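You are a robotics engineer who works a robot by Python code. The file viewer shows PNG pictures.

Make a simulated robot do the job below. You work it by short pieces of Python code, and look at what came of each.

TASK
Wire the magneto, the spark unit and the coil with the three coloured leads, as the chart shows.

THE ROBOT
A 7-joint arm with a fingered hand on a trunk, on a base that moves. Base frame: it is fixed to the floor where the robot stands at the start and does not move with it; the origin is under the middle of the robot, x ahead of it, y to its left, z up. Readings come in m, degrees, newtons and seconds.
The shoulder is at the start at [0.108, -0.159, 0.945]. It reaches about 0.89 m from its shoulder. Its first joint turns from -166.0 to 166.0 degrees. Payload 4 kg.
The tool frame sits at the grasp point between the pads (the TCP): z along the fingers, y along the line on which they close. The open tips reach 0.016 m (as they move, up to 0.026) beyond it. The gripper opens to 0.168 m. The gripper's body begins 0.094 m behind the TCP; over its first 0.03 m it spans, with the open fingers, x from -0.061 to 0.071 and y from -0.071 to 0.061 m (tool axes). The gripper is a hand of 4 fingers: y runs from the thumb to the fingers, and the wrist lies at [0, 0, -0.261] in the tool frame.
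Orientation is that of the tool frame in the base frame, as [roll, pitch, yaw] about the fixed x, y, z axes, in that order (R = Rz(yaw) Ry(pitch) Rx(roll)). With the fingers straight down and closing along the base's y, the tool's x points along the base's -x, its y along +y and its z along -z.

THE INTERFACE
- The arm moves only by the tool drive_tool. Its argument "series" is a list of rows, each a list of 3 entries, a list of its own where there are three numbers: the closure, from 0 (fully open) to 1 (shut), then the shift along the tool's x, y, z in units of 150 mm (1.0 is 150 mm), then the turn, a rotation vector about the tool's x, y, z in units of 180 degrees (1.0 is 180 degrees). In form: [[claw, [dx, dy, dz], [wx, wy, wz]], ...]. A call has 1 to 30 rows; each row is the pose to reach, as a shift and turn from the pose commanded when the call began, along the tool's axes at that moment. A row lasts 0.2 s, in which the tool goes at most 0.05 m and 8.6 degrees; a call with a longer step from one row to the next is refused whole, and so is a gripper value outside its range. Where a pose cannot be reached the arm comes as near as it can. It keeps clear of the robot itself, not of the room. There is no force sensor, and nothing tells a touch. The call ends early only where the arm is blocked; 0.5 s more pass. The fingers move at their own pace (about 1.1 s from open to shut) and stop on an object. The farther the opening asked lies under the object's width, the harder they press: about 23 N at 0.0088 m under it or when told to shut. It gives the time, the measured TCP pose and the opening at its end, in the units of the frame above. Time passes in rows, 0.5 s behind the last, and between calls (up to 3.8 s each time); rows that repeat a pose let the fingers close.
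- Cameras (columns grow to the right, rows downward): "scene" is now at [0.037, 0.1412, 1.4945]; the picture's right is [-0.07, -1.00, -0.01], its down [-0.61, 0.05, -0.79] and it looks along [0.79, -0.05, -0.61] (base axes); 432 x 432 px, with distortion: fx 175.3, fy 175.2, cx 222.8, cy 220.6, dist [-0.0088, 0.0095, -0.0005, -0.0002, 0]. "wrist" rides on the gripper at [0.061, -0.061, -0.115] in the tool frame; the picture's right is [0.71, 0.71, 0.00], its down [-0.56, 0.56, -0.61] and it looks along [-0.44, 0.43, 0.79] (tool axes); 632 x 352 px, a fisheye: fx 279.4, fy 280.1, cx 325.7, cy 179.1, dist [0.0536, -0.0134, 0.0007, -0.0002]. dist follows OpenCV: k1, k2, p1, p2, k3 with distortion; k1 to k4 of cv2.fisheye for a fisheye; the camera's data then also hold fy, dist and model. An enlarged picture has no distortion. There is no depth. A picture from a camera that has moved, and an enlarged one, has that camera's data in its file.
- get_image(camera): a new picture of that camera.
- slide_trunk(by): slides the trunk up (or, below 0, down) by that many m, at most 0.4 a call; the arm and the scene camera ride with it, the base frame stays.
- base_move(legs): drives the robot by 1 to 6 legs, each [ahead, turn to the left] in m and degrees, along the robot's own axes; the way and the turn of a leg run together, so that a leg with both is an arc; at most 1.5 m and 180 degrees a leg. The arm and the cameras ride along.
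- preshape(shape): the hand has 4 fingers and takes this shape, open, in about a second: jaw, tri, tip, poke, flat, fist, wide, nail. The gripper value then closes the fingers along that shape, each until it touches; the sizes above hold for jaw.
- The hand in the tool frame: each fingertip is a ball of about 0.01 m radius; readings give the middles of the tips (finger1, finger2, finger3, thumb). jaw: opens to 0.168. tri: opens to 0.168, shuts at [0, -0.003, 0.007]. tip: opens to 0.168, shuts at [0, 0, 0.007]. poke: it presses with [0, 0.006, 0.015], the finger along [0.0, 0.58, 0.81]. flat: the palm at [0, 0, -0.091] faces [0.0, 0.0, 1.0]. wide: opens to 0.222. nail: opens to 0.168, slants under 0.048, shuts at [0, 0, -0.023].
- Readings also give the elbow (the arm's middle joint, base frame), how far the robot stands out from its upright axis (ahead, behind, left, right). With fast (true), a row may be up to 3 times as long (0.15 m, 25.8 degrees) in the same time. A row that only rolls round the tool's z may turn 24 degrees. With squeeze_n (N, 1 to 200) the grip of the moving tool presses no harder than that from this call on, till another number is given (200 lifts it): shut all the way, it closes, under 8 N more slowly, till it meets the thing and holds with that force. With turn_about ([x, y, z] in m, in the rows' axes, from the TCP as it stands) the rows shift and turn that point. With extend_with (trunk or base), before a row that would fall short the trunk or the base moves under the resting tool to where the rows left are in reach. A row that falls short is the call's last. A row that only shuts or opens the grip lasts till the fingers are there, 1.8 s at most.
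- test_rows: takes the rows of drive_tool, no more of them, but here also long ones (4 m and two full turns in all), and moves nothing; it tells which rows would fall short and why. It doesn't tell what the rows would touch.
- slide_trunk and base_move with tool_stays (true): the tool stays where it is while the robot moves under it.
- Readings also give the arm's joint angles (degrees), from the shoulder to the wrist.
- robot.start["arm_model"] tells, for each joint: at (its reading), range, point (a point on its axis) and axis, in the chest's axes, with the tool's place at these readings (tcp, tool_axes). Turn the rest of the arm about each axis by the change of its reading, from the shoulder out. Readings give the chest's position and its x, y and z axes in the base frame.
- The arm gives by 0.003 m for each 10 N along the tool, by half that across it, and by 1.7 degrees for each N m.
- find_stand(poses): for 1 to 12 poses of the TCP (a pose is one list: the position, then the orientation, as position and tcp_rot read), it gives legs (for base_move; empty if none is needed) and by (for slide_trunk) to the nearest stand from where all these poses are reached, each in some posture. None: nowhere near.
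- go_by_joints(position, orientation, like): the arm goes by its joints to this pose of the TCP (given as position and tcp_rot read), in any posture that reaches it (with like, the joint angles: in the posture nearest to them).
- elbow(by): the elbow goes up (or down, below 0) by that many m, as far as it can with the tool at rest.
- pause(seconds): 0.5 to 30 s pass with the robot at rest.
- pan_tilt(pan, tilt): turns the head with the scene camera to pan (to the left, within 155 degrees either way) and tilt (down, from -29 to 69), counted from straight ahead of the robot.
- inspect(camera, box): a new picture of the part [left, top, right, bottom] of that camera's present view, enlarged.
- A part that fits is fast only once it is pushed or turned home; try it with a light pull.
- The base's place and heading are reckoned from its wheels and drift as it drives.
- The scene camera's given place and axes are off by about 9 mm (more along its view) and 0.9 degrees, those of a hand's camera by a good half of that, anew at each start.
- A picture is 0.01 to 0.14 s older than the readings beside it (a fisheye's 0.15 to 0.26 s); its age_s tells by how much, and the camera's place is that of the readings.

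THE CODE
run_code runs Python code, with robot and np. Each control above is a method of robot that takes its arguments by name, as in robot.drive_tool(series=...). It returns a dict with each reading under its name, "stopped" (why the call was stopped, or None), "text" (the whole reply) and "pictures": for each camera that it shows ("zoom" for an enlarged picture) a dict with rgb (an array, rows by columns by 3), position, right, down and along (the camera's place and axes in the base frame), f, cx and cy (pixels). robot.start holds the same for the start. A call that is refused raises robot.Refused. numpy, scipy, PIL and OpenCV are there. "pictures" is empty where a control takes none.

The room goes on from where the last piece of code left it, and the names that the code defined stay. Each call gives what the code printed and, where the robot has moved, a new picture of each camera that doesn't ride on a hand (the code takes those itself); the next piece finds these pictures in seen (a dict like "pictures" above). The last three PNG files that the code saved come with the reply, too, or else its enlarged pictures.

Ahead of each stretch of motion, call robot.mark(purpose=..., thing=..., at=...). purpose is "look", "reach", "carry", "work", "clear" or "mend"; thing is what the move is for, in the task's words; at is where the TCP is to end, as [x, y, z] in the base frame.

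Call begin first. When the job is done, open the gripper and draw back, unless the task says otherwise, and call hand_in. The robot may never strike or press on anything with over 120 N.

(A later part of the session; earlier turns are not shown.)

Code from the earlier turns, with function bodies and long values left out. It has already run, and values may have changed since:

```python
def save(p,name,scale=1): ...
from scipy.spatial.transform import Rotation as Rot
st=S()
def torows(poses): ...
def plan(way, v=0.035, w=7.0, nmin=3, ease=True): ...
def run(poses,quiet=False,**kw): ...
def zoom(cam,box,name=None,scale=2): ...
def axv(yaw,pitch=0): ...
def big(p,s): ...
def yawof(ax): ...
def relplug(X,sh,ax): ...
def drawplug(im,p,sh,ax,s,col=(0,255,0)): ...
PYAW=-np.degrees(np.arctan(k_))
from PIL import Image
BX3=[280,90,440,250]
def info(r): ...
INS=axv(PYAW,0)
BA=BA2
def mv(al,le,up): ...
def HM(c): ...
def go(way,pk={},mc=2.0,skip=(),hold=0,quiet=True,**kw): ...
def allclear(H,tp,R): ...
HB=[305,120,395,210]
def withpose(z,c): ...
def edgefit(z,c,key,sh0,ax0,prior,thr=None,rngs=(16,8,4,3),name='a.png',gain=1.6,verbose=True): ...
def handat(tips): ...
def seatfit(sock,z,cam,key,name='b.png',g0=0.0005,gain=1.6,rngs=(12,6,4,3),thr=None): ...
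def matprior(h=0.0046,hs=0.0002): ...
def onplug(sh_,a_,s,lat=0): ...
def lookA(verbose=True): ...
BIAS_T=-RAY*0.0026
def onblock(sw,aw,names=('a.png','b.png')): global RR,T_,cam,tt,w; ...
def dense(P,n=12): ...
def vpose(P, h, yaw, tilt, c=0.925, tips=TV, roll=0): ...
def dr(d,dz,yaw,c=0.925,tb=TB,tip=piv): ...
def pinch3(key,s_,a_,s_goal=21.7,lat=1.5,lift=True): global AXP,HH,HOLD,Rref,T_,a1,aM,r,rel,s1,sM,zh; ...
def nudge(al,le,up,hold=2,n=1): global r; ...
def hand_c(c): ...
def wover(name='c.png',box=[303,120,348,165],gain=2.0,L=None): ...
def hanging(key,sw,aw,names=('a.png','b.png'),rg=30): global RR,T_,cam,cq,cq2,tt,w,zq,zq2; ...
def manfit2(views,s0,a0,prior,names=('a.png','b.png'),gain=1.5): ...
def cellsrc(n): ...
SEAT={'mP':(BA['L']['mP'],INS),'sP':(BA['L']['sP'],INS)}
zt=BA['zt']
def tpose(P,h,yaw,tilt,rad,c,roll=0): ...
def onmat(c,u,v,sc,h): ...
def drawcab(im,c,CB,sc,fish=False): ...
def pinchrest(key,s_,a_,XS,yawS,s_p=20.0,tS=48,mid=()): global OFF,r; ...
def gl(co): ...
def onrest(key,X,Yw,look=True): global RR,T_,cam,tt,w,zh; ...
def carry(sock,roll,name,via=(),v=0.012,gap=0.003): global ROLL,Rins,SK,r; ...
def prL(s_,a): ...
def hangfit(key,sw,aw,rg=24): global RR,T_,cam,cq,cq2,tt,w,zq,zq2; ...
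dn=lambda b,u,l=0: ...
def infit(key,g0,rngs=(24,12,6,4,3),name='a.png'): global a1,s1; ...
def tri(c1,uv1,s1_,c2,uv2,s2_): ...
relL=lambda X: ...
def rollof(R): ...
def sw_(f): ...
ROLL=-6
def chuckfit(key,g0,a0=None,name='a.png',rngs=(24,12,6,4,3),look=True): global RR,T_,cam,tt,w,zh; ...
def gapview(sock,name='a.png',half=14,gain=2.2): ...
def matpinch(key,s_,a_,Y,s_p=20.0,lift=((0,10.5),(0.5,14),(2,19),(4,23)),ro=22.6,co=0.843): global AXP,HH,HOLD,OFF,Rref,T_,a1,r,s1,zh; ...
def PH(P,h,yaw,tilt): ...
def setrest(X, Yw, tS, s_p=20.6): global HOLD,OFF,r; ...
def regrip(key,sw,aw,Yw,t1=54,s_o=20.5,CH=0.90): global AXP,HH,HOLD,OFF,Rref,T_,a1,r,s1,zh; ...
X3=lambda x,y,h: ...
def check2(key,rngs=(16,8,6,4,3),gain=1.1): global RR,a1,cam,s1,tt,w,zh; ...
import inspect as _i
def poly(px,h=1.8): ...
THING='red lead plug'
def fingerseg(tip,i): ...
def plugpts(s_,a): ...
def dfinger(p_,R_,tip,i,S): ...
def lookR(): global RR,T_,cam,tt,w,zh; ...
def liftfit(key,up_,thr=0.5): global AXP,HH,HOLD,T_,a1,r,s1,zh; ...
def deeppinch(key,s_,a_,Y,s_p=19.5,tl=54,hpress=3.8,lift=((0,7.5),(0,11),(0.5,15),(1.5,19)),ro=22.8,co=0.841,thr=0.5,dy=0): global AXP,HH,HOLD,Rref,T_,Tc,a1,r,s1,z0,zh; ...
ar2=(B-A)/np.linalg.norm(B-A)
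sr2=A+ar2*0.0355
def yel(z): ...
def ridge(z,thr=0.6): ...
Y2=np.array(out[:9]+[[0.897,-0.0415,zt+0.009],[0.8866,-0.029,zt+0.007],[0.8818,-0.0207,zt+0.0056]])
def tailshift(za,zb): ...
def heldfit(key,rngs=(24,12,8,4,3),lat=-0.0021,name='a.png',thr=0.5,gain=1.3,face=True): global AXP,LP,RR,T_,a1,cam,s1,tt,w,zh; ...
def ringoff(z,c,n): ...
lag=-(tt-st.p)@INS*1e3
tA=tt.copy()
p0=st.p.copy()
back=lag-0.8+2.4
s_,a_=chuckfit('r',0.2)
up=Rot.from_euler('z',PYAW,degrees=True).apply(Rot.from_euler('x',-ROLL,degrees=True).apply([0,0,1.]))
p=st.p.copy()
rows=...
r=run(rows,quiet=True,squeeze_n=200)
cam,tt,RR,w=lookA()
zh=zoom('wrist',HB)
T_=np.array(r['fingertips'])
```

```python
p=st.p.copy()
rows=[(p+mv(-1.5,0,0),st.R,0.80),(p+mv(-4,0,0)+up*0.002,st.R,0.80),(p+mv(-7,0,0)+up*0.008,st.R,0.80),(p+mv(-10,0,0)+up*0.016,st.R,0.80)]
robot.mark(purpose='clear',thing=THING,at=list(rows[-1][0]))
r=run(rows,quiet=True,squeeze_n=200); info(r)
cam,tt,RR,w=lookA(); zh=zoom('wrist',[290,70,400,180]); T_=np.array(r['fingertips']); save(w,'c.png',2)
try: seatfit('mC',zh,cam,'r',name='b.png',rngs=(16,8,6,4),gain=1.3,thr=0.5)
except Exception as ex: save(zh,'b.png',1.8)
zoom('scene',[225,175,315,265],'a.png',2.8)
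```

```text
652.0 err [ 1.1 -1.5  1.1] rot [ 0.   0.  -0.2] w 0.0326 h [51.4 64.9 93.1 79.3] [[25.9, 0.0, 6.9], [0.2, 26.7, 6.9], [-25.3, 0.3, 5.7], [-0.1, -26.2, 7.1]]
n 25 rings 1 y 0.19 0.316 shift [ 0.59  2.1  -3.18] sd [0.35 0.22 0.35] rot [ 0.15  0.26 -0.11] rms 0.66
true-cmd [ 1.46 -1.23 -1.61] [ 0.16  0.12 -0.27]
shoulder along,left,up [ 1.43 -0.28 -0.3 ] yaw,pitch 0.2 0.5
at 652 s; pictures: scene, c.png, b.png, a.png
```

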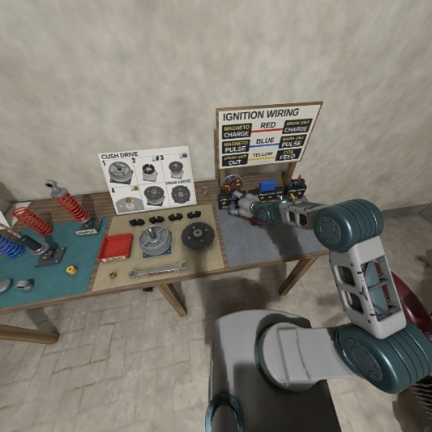

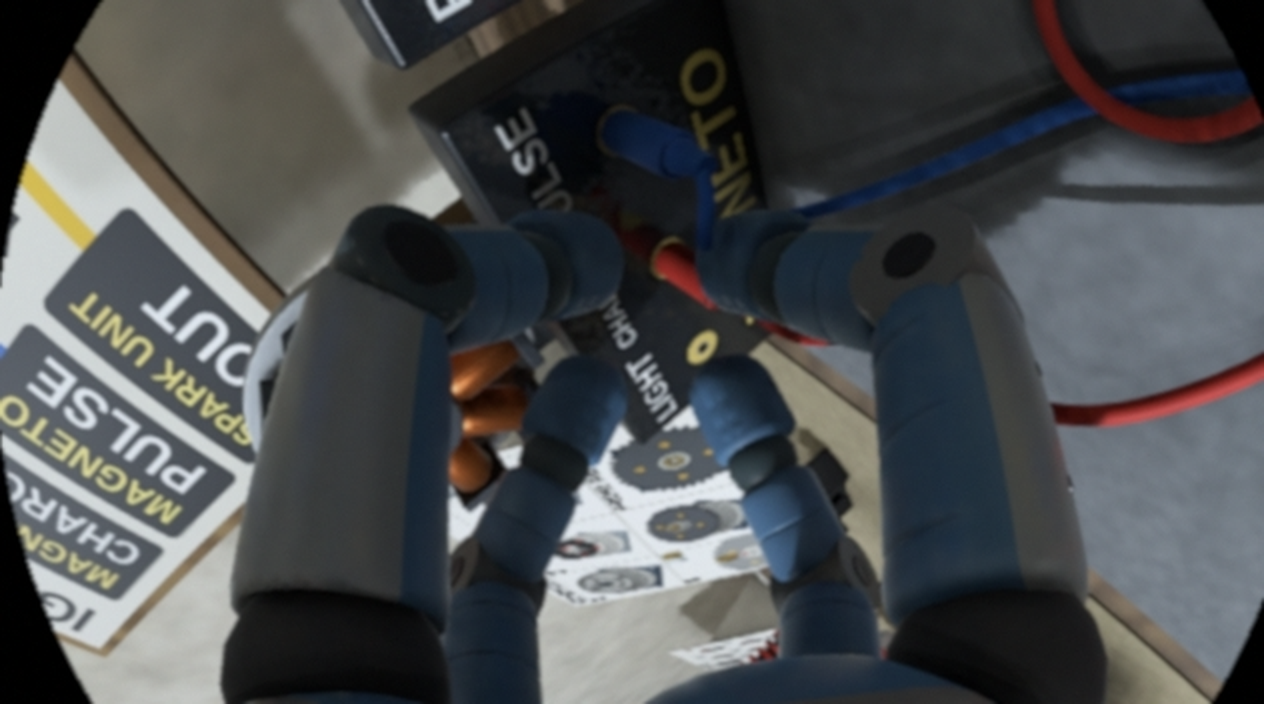

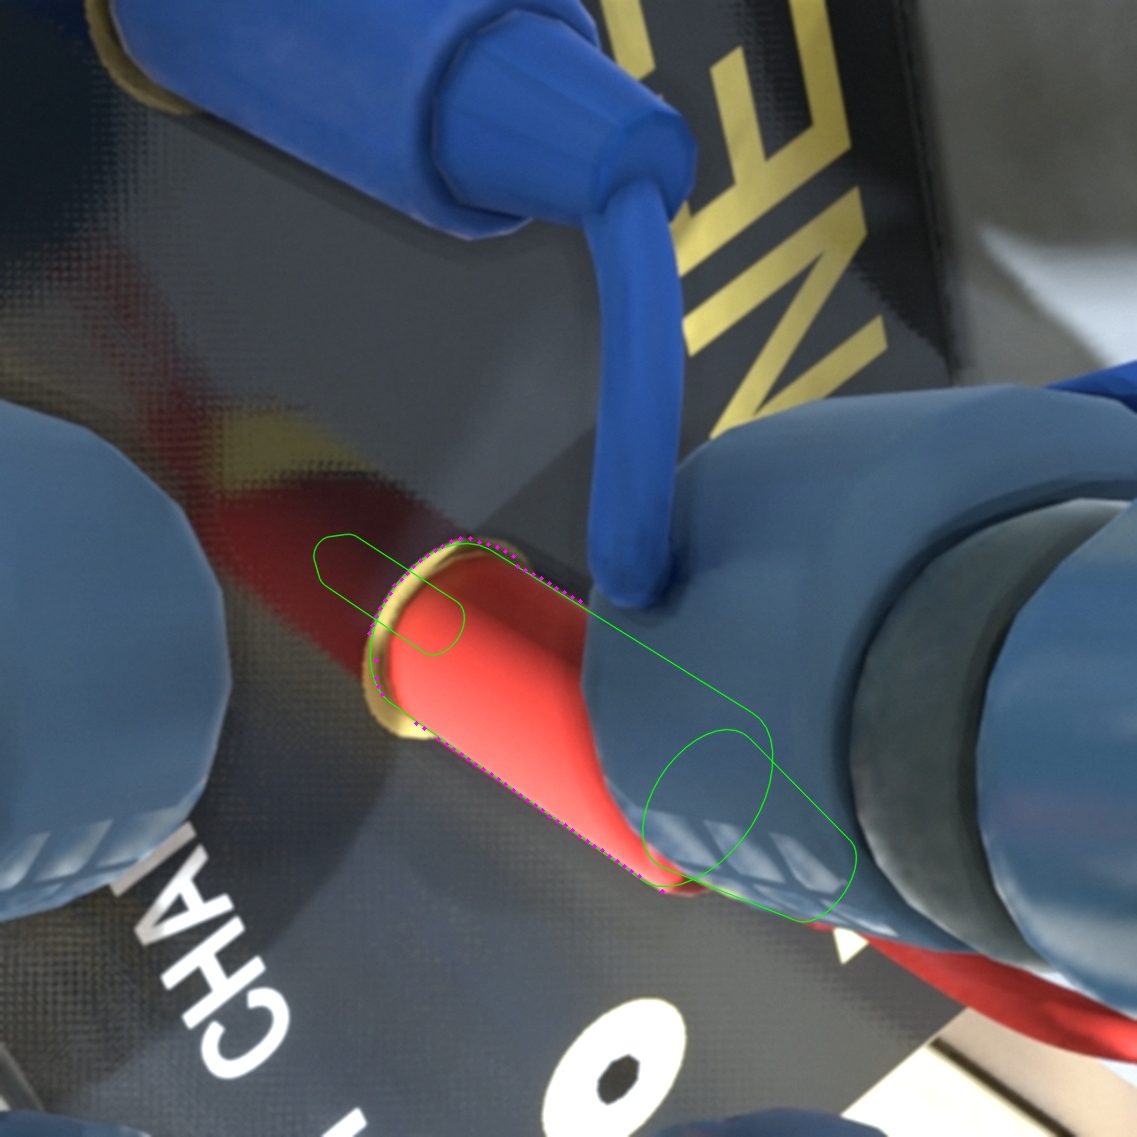

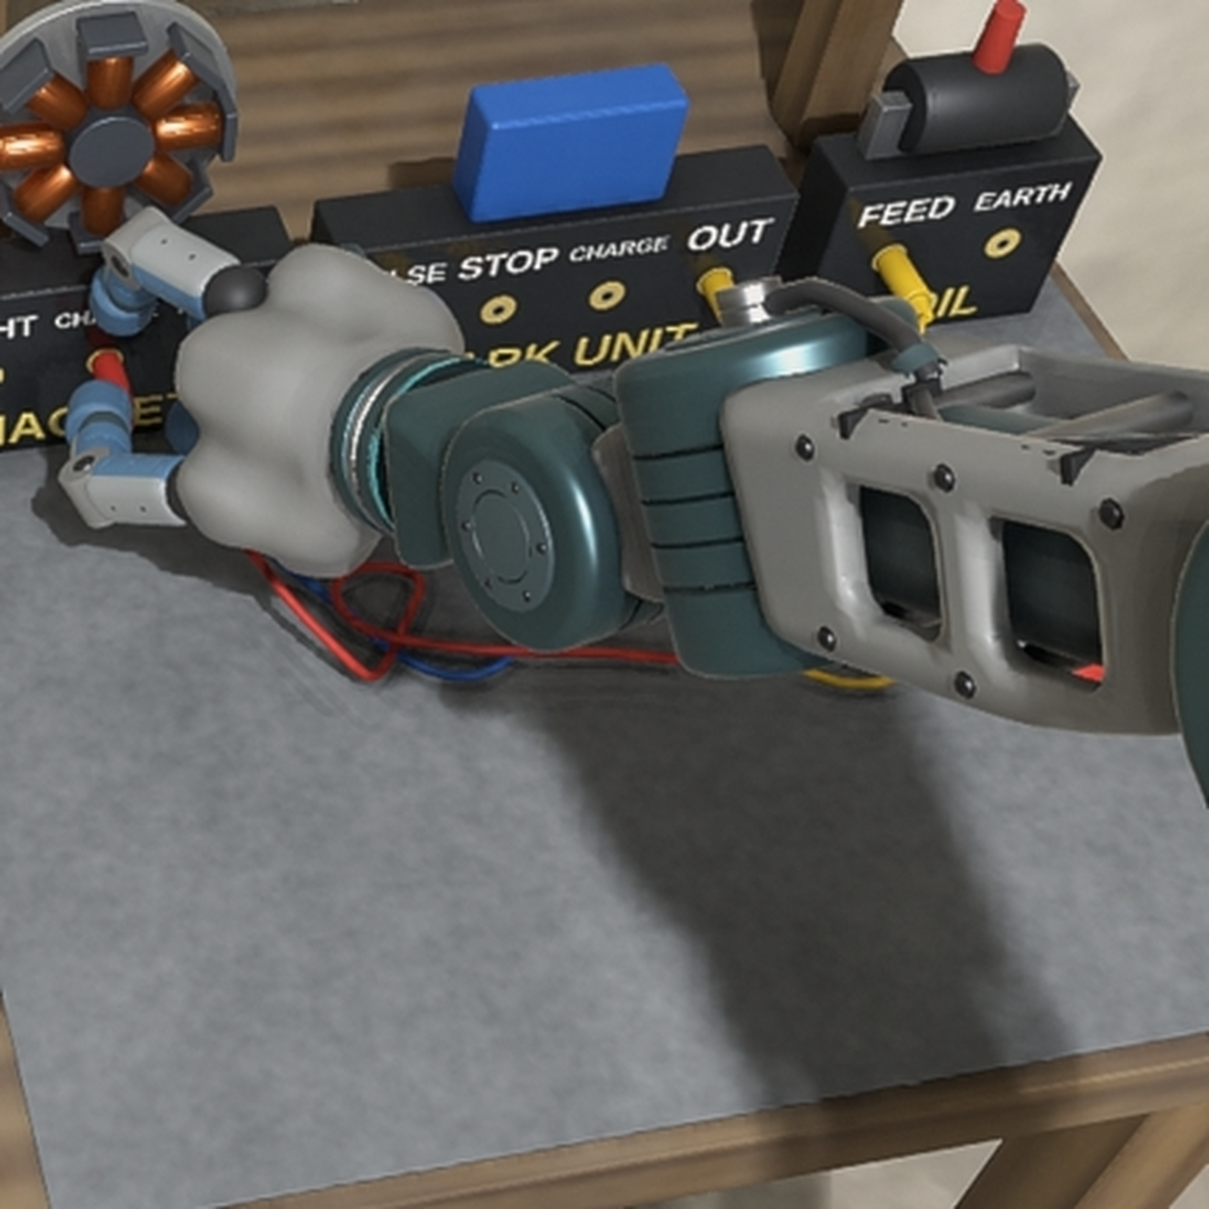

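```python
p=st.p.copy()
rows=[(p+mv(-b,l,u),st.R,0.80) for b,l,u in ((4,0.5,4),(11,0.5,12),(19,-1,22),(25,-4,30))]
robot.mark(purpose='clear',thing=THING,at=list(rows[-1][0]))
r=run(rows,quiet=True); info(r)
cam,tt,RR,w=lookA(); zh=zoom('wrist',[290,20,460,190]); save(w,'c.png',2); Image.fromarray(np.clip(big(zh,1.8)*1.5,0,255).astype(np.uint8)).save('b.png')
```

```text
653.2 err [-0.9 -1.2  1.6] rot [-0.  -0.  -0.2] w 0.0326 h [ 82.   95.3 123.6 109.8] [[25.9, 0.0, 6.9], [0.2, 26.7, 6.9], [-25.3, 0.3, 5.7], [-0.1, -26.2, 7.1]]
n 29 rings 0 y 0.19 0.316 shift [ 2.    0.42 -2.93] sd [0.43 0.3  0.33] rot [0.12 0.1  0.01] rms 0.75
true-cmd [ 0.91 -1.16 -0.95] [ 0.11  0.05 -0.28]
at 653 s; pictures: scene, c.png, b.png
```

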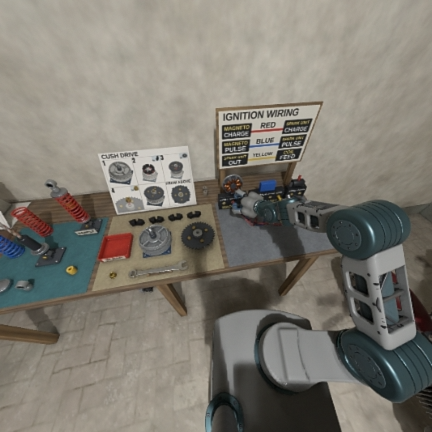

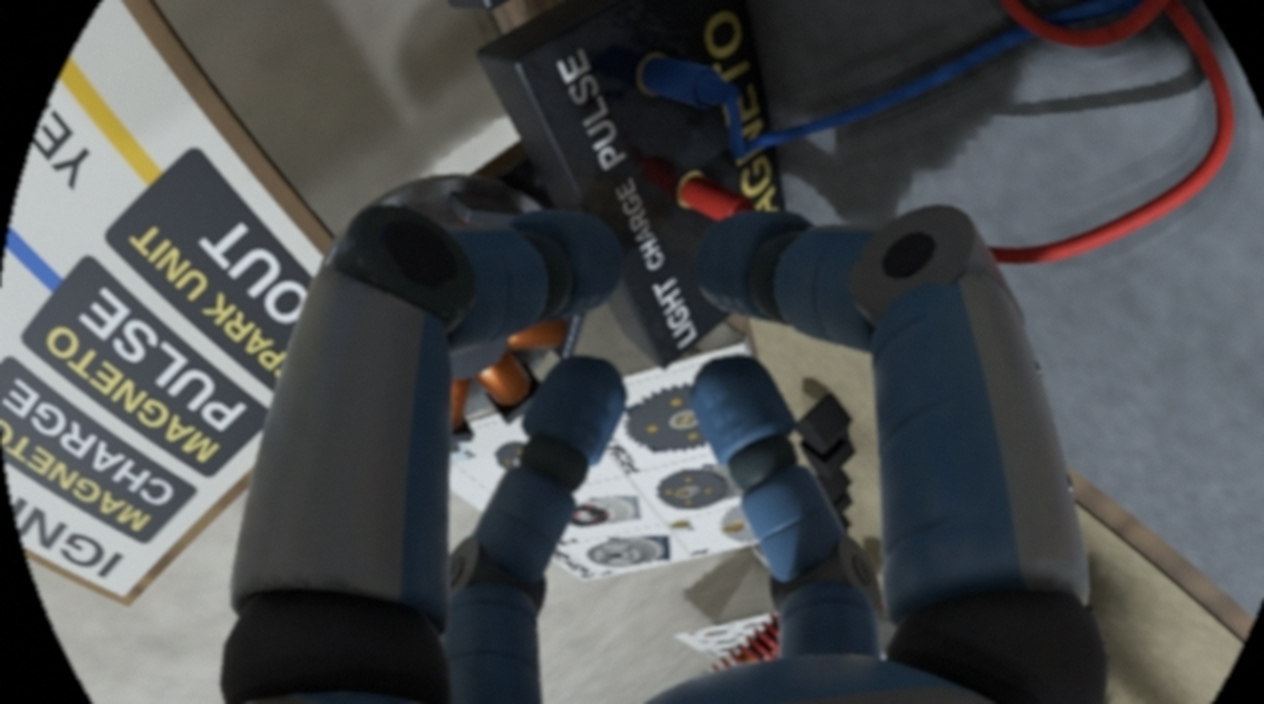

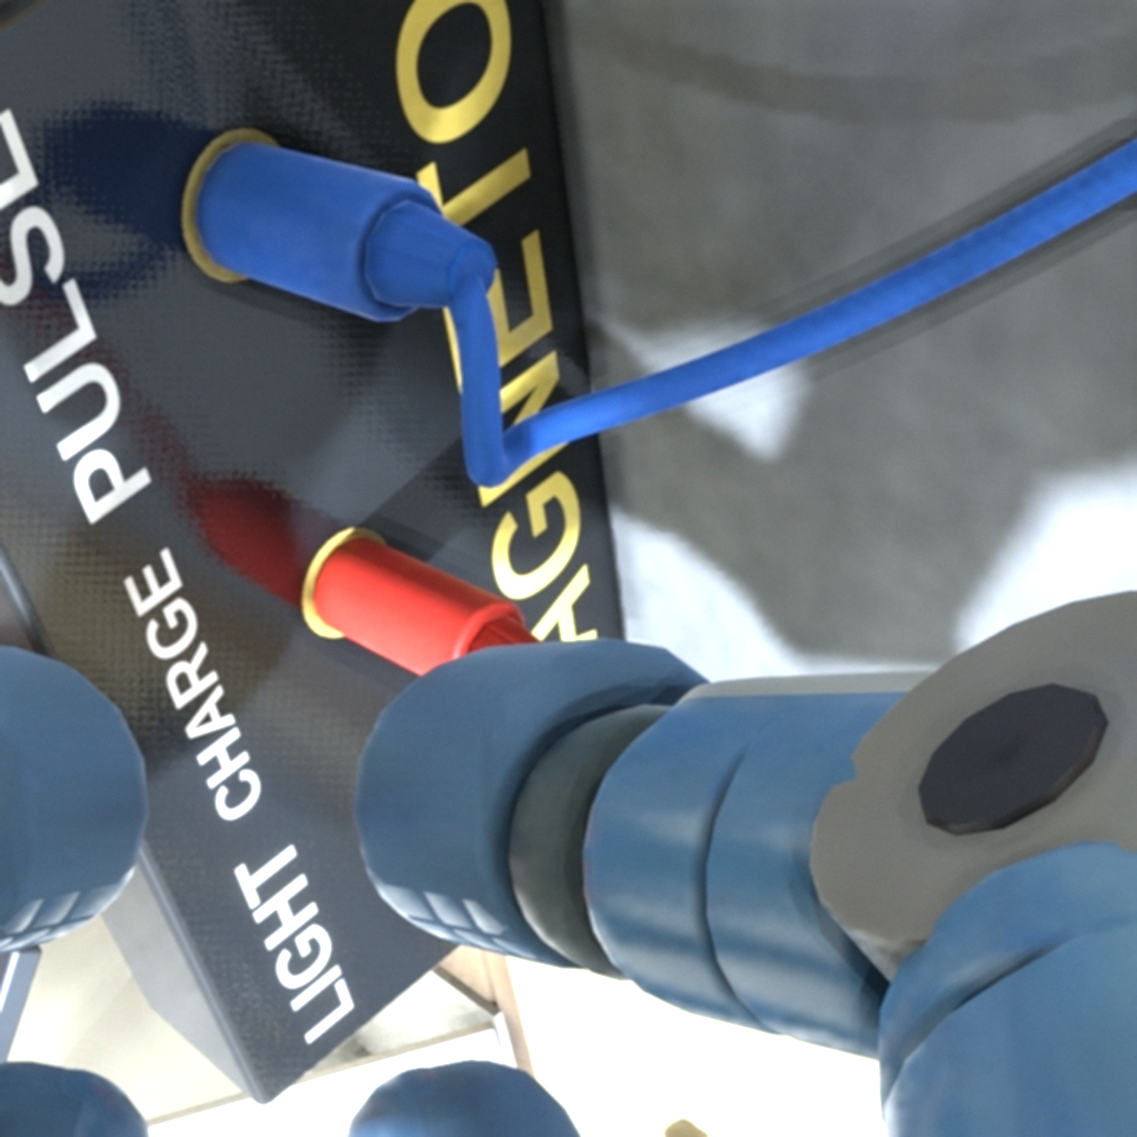

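```python
OFF=np.array([0.0003,-0.0010,-0.0003])
way=[tpose(np.array([0.955,0.20]),95,-8,52,25,0.82,-15),tpose(np.array([0.905,0.07]),80,-38,50,23,0.838,-5),tpose(np.array([0.873,-0.035]),55,-66,48,23,0.838),tpose(np.array([0.866,-0.066]),40,-74,48,23,0.838)]
robot.mark(purpose='reach',thing='red lead plug (the end for spark unit CHARGE)',at=list(way[-1][0]))
r=go(way,pk=dict(v=0.028,w=7.5),hold=1,mc=0.5,squeeze_n=200); print(r['joint angles'])
cam,tt,RR,w=lookA(); save(w,'b.png',2); T_=np.array(r['fingertips']); zq=zoom('wrist',[290,40,490,240]); cq=withpose(zq,cam)
im=np.clip(big(zq,1.8)*1.3,0,255).astype(np.uint8); drawplug(im,cq,sr2,ar2,1.8); drawcab(im,cq,Y2,1.8); Image.fromarray(im).save('a.png')
z=zoom('scene',[230,175,320,265],'c.png',2.8)
```

```text
rows 15 clearance (np.float64(27.0), 'table', 14)
656.6 err [-3.2 -1.3  0.7] rot [ 0.1 -0.1 -0.2] w 0.0269 h [39.2 39.3 64.2 62.6] [[23.0, -0.4, 7.0], [0.1, 23.6, 6.1], [-23.3, -0.3, 6.1], [-0.1, -22.4, 7.5]]
[81.8, -102.8, 45.3, 92.9, 52.9, 22.4, -81.7]
n 15 rings 0 y -0.127 0.009 shift [ 1.3  -0.41 -0.03] sd [0.57 0.67 0.66] rot [ 0.2  -0.04  0.02] rms 0.39
true-cmd [-1.51 -3.55 -0.36] [ 0.31 -0.04 -0.27]
at 657 s; pictures: scene, b.png, a.png, c.png
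```

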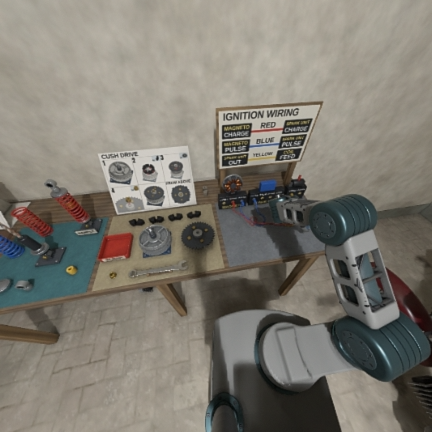

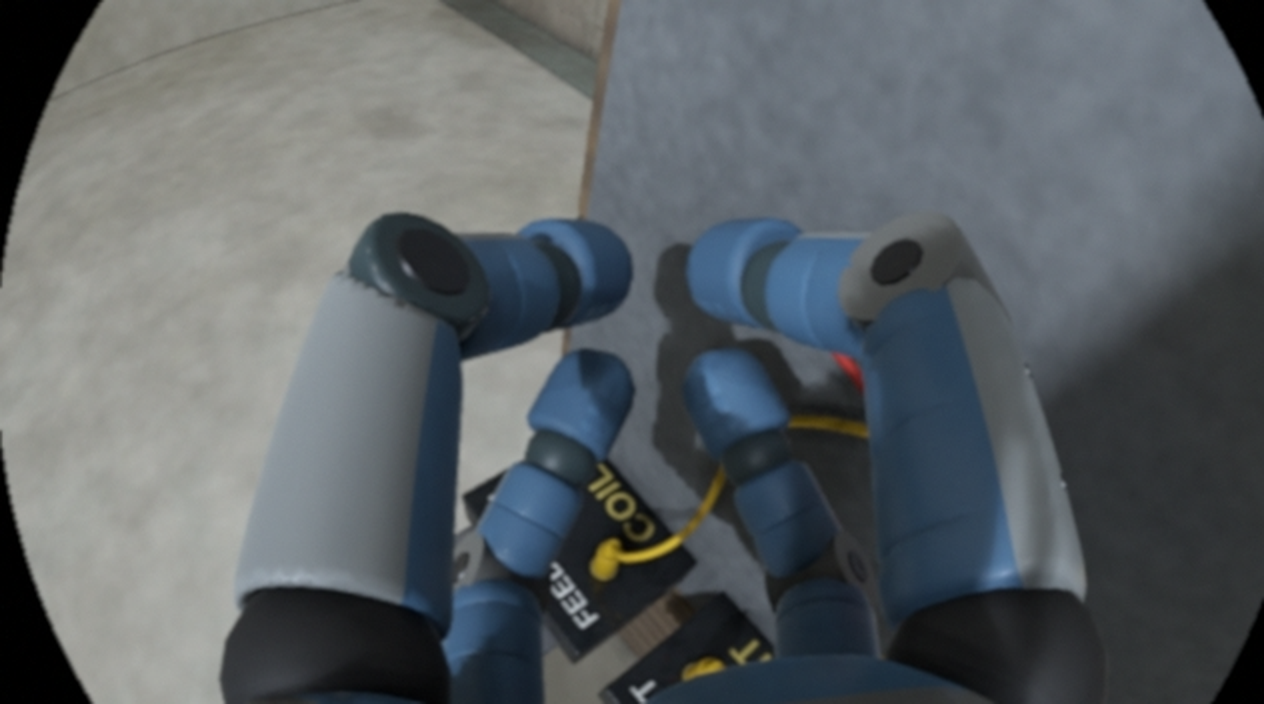

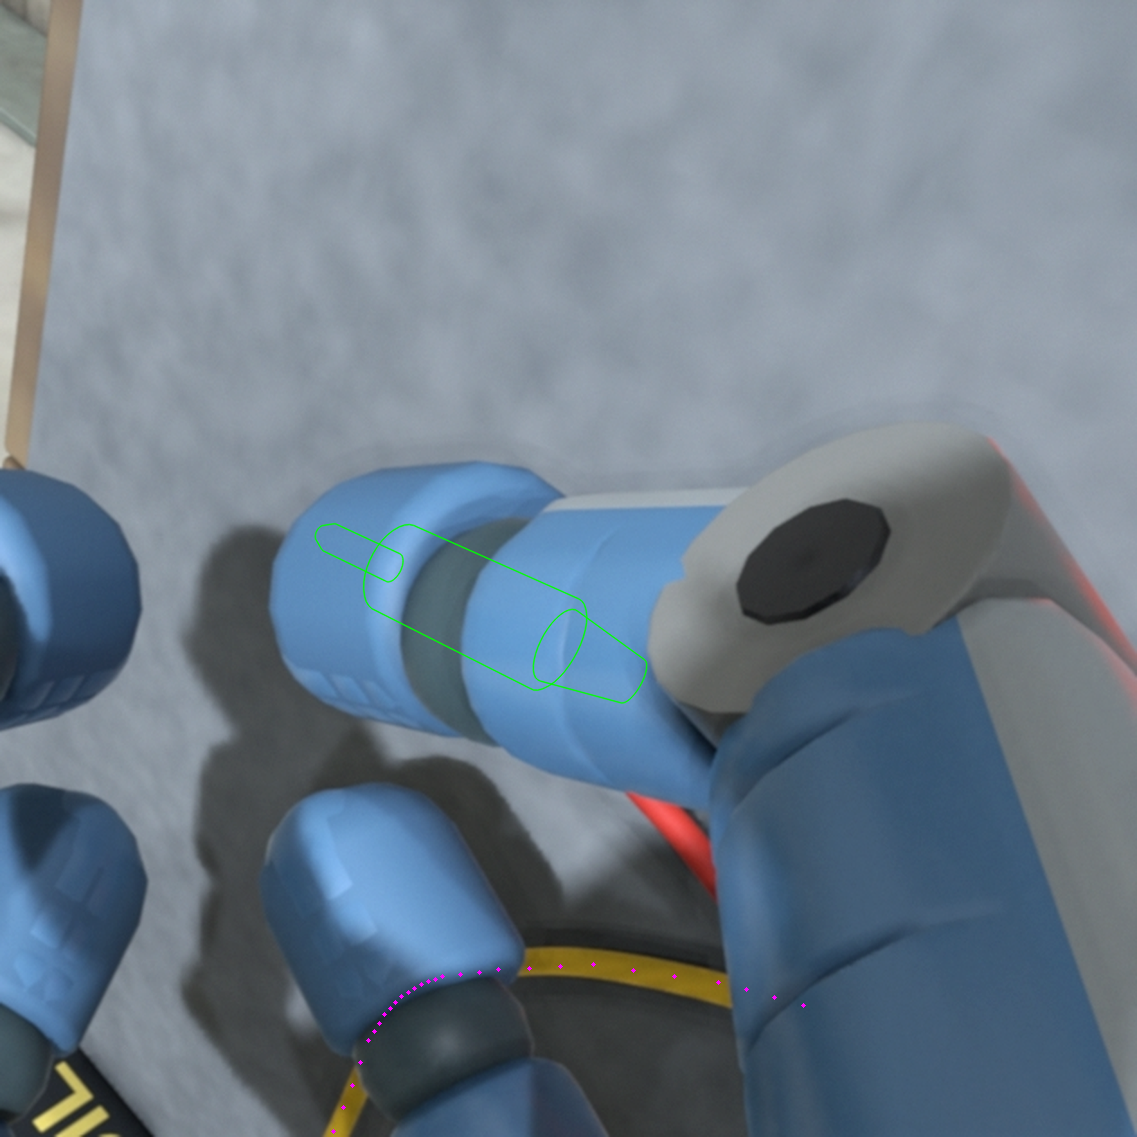

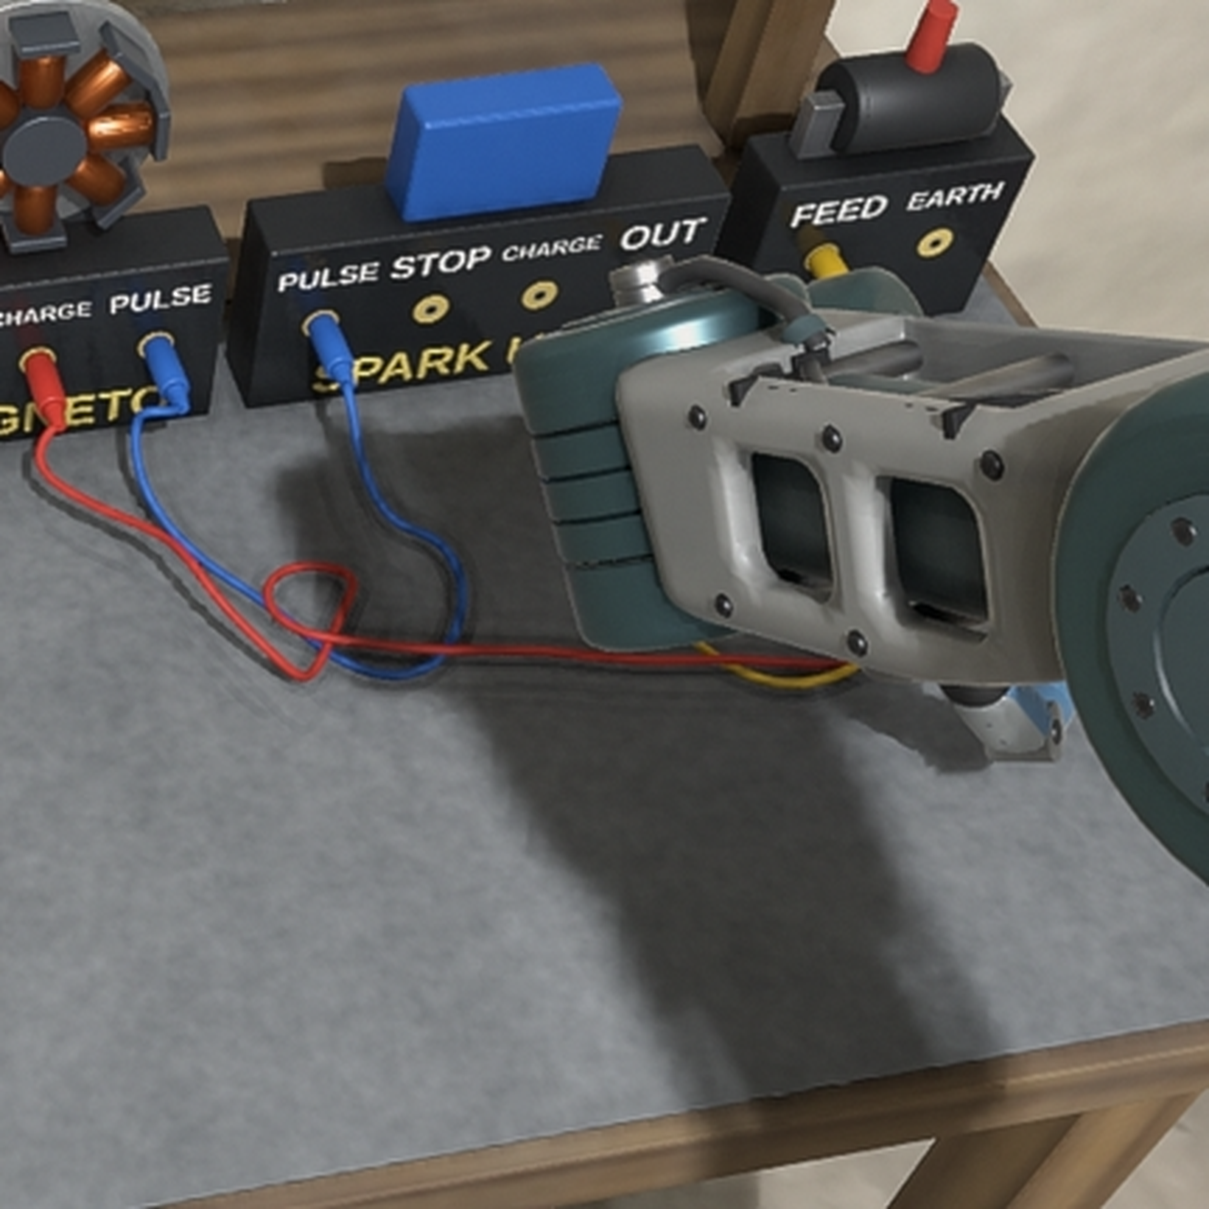

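```python
sr2=np.r_[0.8618,-0.059,zt+0.0059]+axv(-74.3,0)*0.0358; ar2=axv(-74.3,0); OFF=np.array([-0.0006,-0.0022,-0.0003])
rows=[tpose(onplug(sr2,ar2,s),h,-74.3,48,23,0.838) for s,h in ((26,36),(23.5,28),(22,21),(21.5,17.5),(21.5,17))]
r=run(rows,quiet=True); info(r)
cam,tt,RR,w=lookA(); save(w,'b.png',2); T_=np.array(r['fingertips']); zh=zoom('wrist',BX3)
sA,aA=edgefit(zh,withpose(zh,cam),'r',sr2,ar2,matprior(0.0059,0.0006),rngs=(30,20,14,8,5,4),name='a.png',gain=1.4,thr=0.5)
print('balls rel',[relplug(tt+RR.apply(t+BIAS_T),sA,aA).round(1) for t in T_[:2]],'hand yaw',round(yawof(RR.apply([-1,-1,0])),1))
zy=zoom('wrist',[290,170,470,350]); cy=withpose(zy,cam); im=np.clip(big(zy,1.8)*1.3,0,255).astype(np.uint8); drawcab(im,cy,Y2,1.8); Image.fromarray(im).save('c.png')
```

```text
657.9 err [-2.  -1.3  2. ] rot [ 0.2 -0.2  0.1] w 0.0269 h [17.5 17.6 42.5 40.8] [[23.0, -0.4, 7.0], [0.1, 23.6, 6.1], [-23.3, -0.3, 6.1], [-0.1, -22.4, 7.5]]
n 7 rings 0 y -0.107 -0.061 shift [ 0.42 -0.84  0.93] sd [0.93 0.71 0.71] rot [ 0.07 -0.03 -0.02] rms 0.31
true-cmd [ 0.67 -1.9   1.18] [ 0.15 -0.1   0.15]
sh [871.89 -93.27 809.08] yaw,pitch [-74.4  -0. ] sd [0.49 0.28 0.43 0.42 0.29] n 31 rms 0.045 tip [ 875.5  -106.18  809.08] s23 [865.69 -71.12 809.08]
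balls rel [array([ 20.8, -15.7,  12.4]), array([22.1, 17.5, 12.5])] hand yaw -74.3
at 658 s; pictures: scene, b.png, a.png, c.png
```

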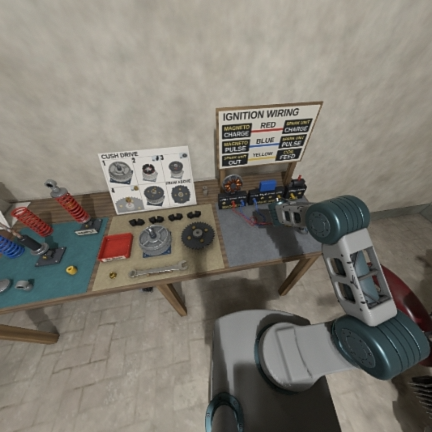

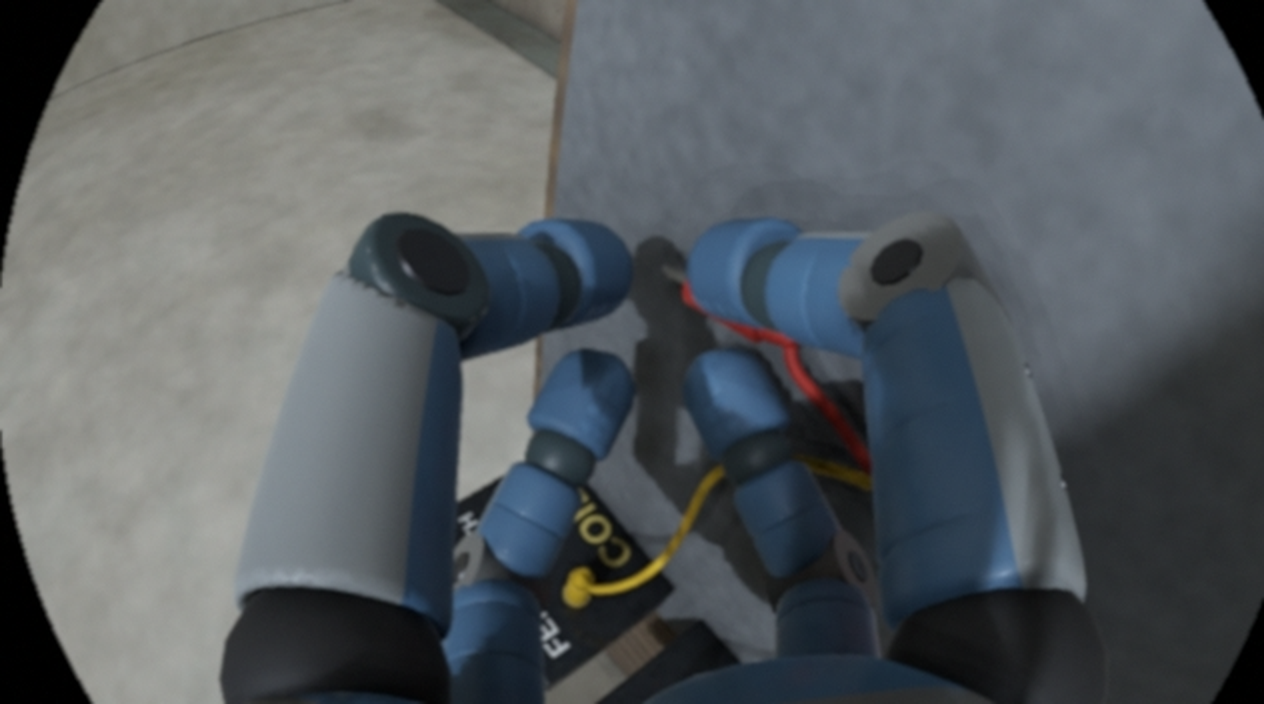

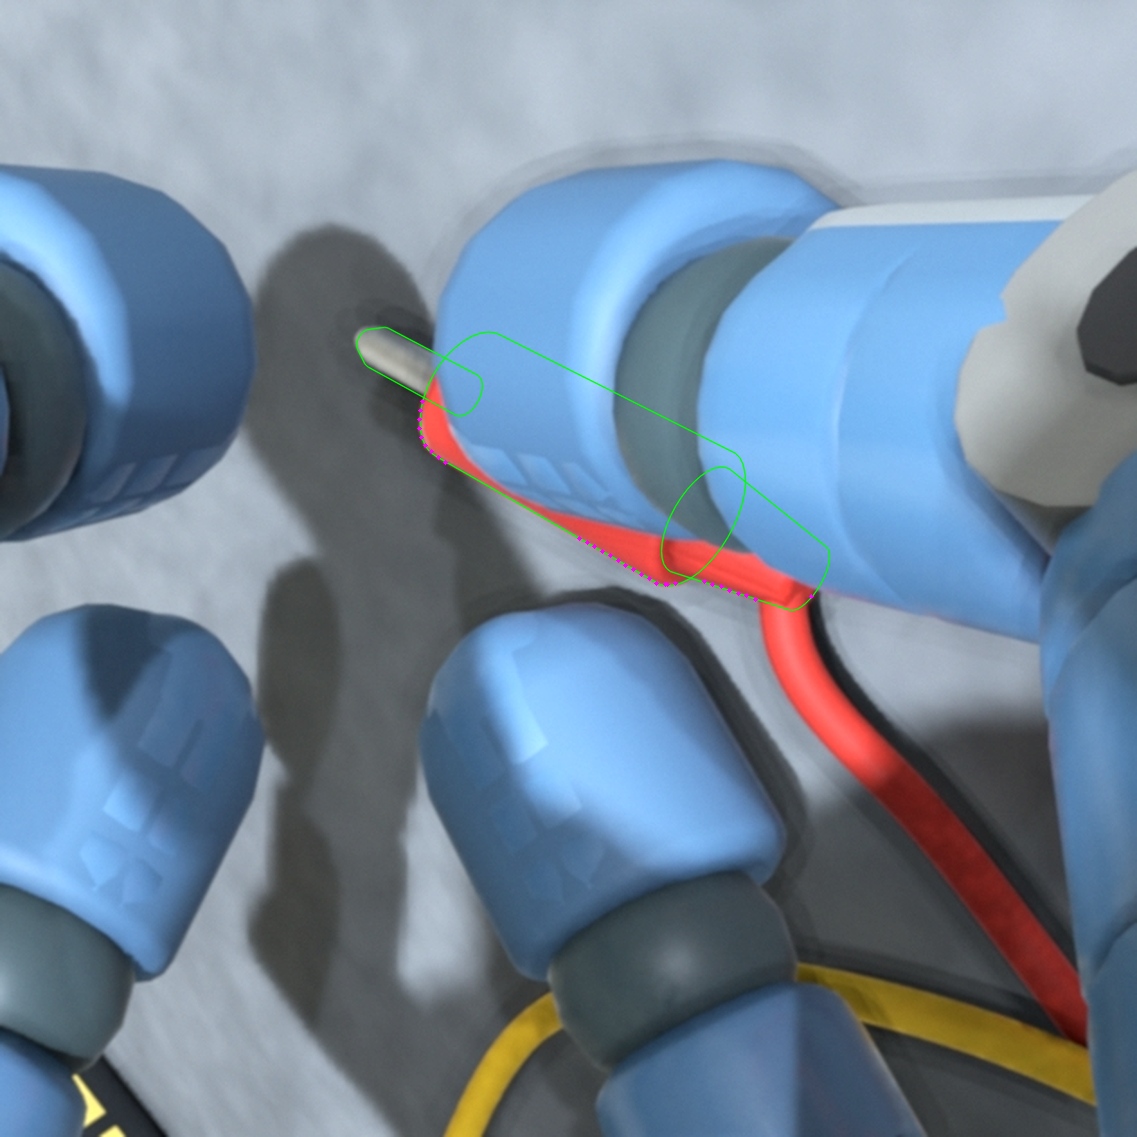

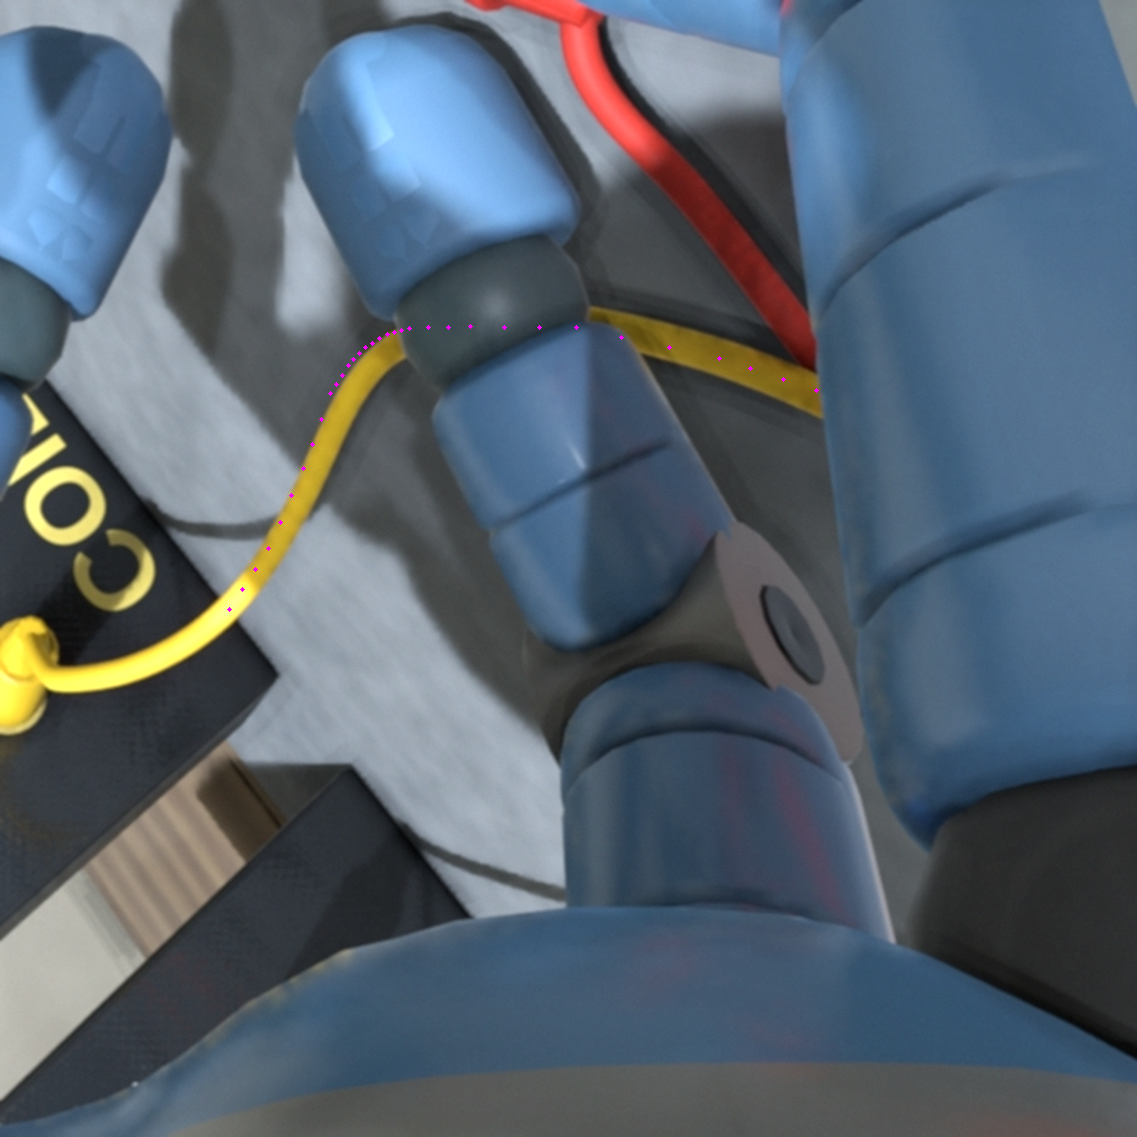

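```python
src=_i.getsource(deeppinch).replace('0.886','CP'); CP=0.912; exec(src)
e=tt-st.p; OFF=np.array([e[0]*0.7,e[1],0.0002])
XR=np.array([0.9178,-0.0548]); YR=10
print(robot.test_rows(series=torows(plan([tpose(np.array([0.885,-0.078]),25,-45,48,18.3,0.9),tpose(np.array([0.905,-0.07]),28,-10,48,18.3,0.9),tpose(XR,27,YR+3,48,18.3,0.9),tpose(XR,9,YR+3,48,18.3,0.9)])))['text'][:200])
up_=deeppinch('r',sA,aA,-74.4,s_p=20.3,tl=48,hpress=4.3,lift=((0,7.5),(0,11),(0.3,15.5),(0.6,20)))
liftfit('r',up_); zhA=zh
```

```text
every row is in reach
fingertips at the last pose, as now bent (base frame): [[0.919, -0.068, 0.808], [0.912, -0.037, 0.808], [0.932, -0.032, 0.833], [0.94, -0.063, 0.832]]
(np.float64(136.6), 'coilbox', 0)
659.2 err [-1.1 -1.2  3.1] rot [-0.  -0.2 -0.2] w 0.0269 h [ 9.4  8.9 32.8 31.2] [[22.1, -0.4, 5.3], [0.3, 21.9, 5.8], [-23.3, -0.3, 6.1], [-0.1, -22.4, 7.5]]
660.2 err [-0.3  0.1  6.6] rot [-0.2 -0.6 -0.2] w 0.0145 h [ 9.7 10.2 27.9 27.1] [[17.3, -0.2, 6.4], [-0.4, 16.5, 6.7], [-17.3, -0.2, 6.8], [-0.2, -16.7, 7.3]]
sh [ 14.97  -2.45 -15.48] yaw,pitch [-0.4  0.9] sd [0.3  0.25 0.28 0.49 0.59] n 50 rms 0.053 tip [ 28.37  -2.55 -15.26] s23 [ -8.02  -2.28 -15.85]
at closing s,lat,o [19.3  0.6  4. ]
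661.4 err [-0.5 -0.9  0.1] rot [ 0.1 -0.1 -0.2] w 0.0132 h [17.  17.2 37.  36.7] [[18.3, -0.1, 8.6], [0.2, 18.5, 7.9], [-17.3, -0.2, 6.8], [-0.3, -16.5, 6.6]]
sh [ 16.96  -1.82 -19.56] yaw,pitch [ 0.1 -2.9] sd [0.34 0.28 0.28 0.5  0.59] n 71 rms 0.05 tip [ 30.34  -1.79 -20.24] s23 [ -6.01  -1.86 -18.38]
s,lat,o [21.2  0.3  5.9]
at 662 s; pictures: scene, b.png, a.png
```

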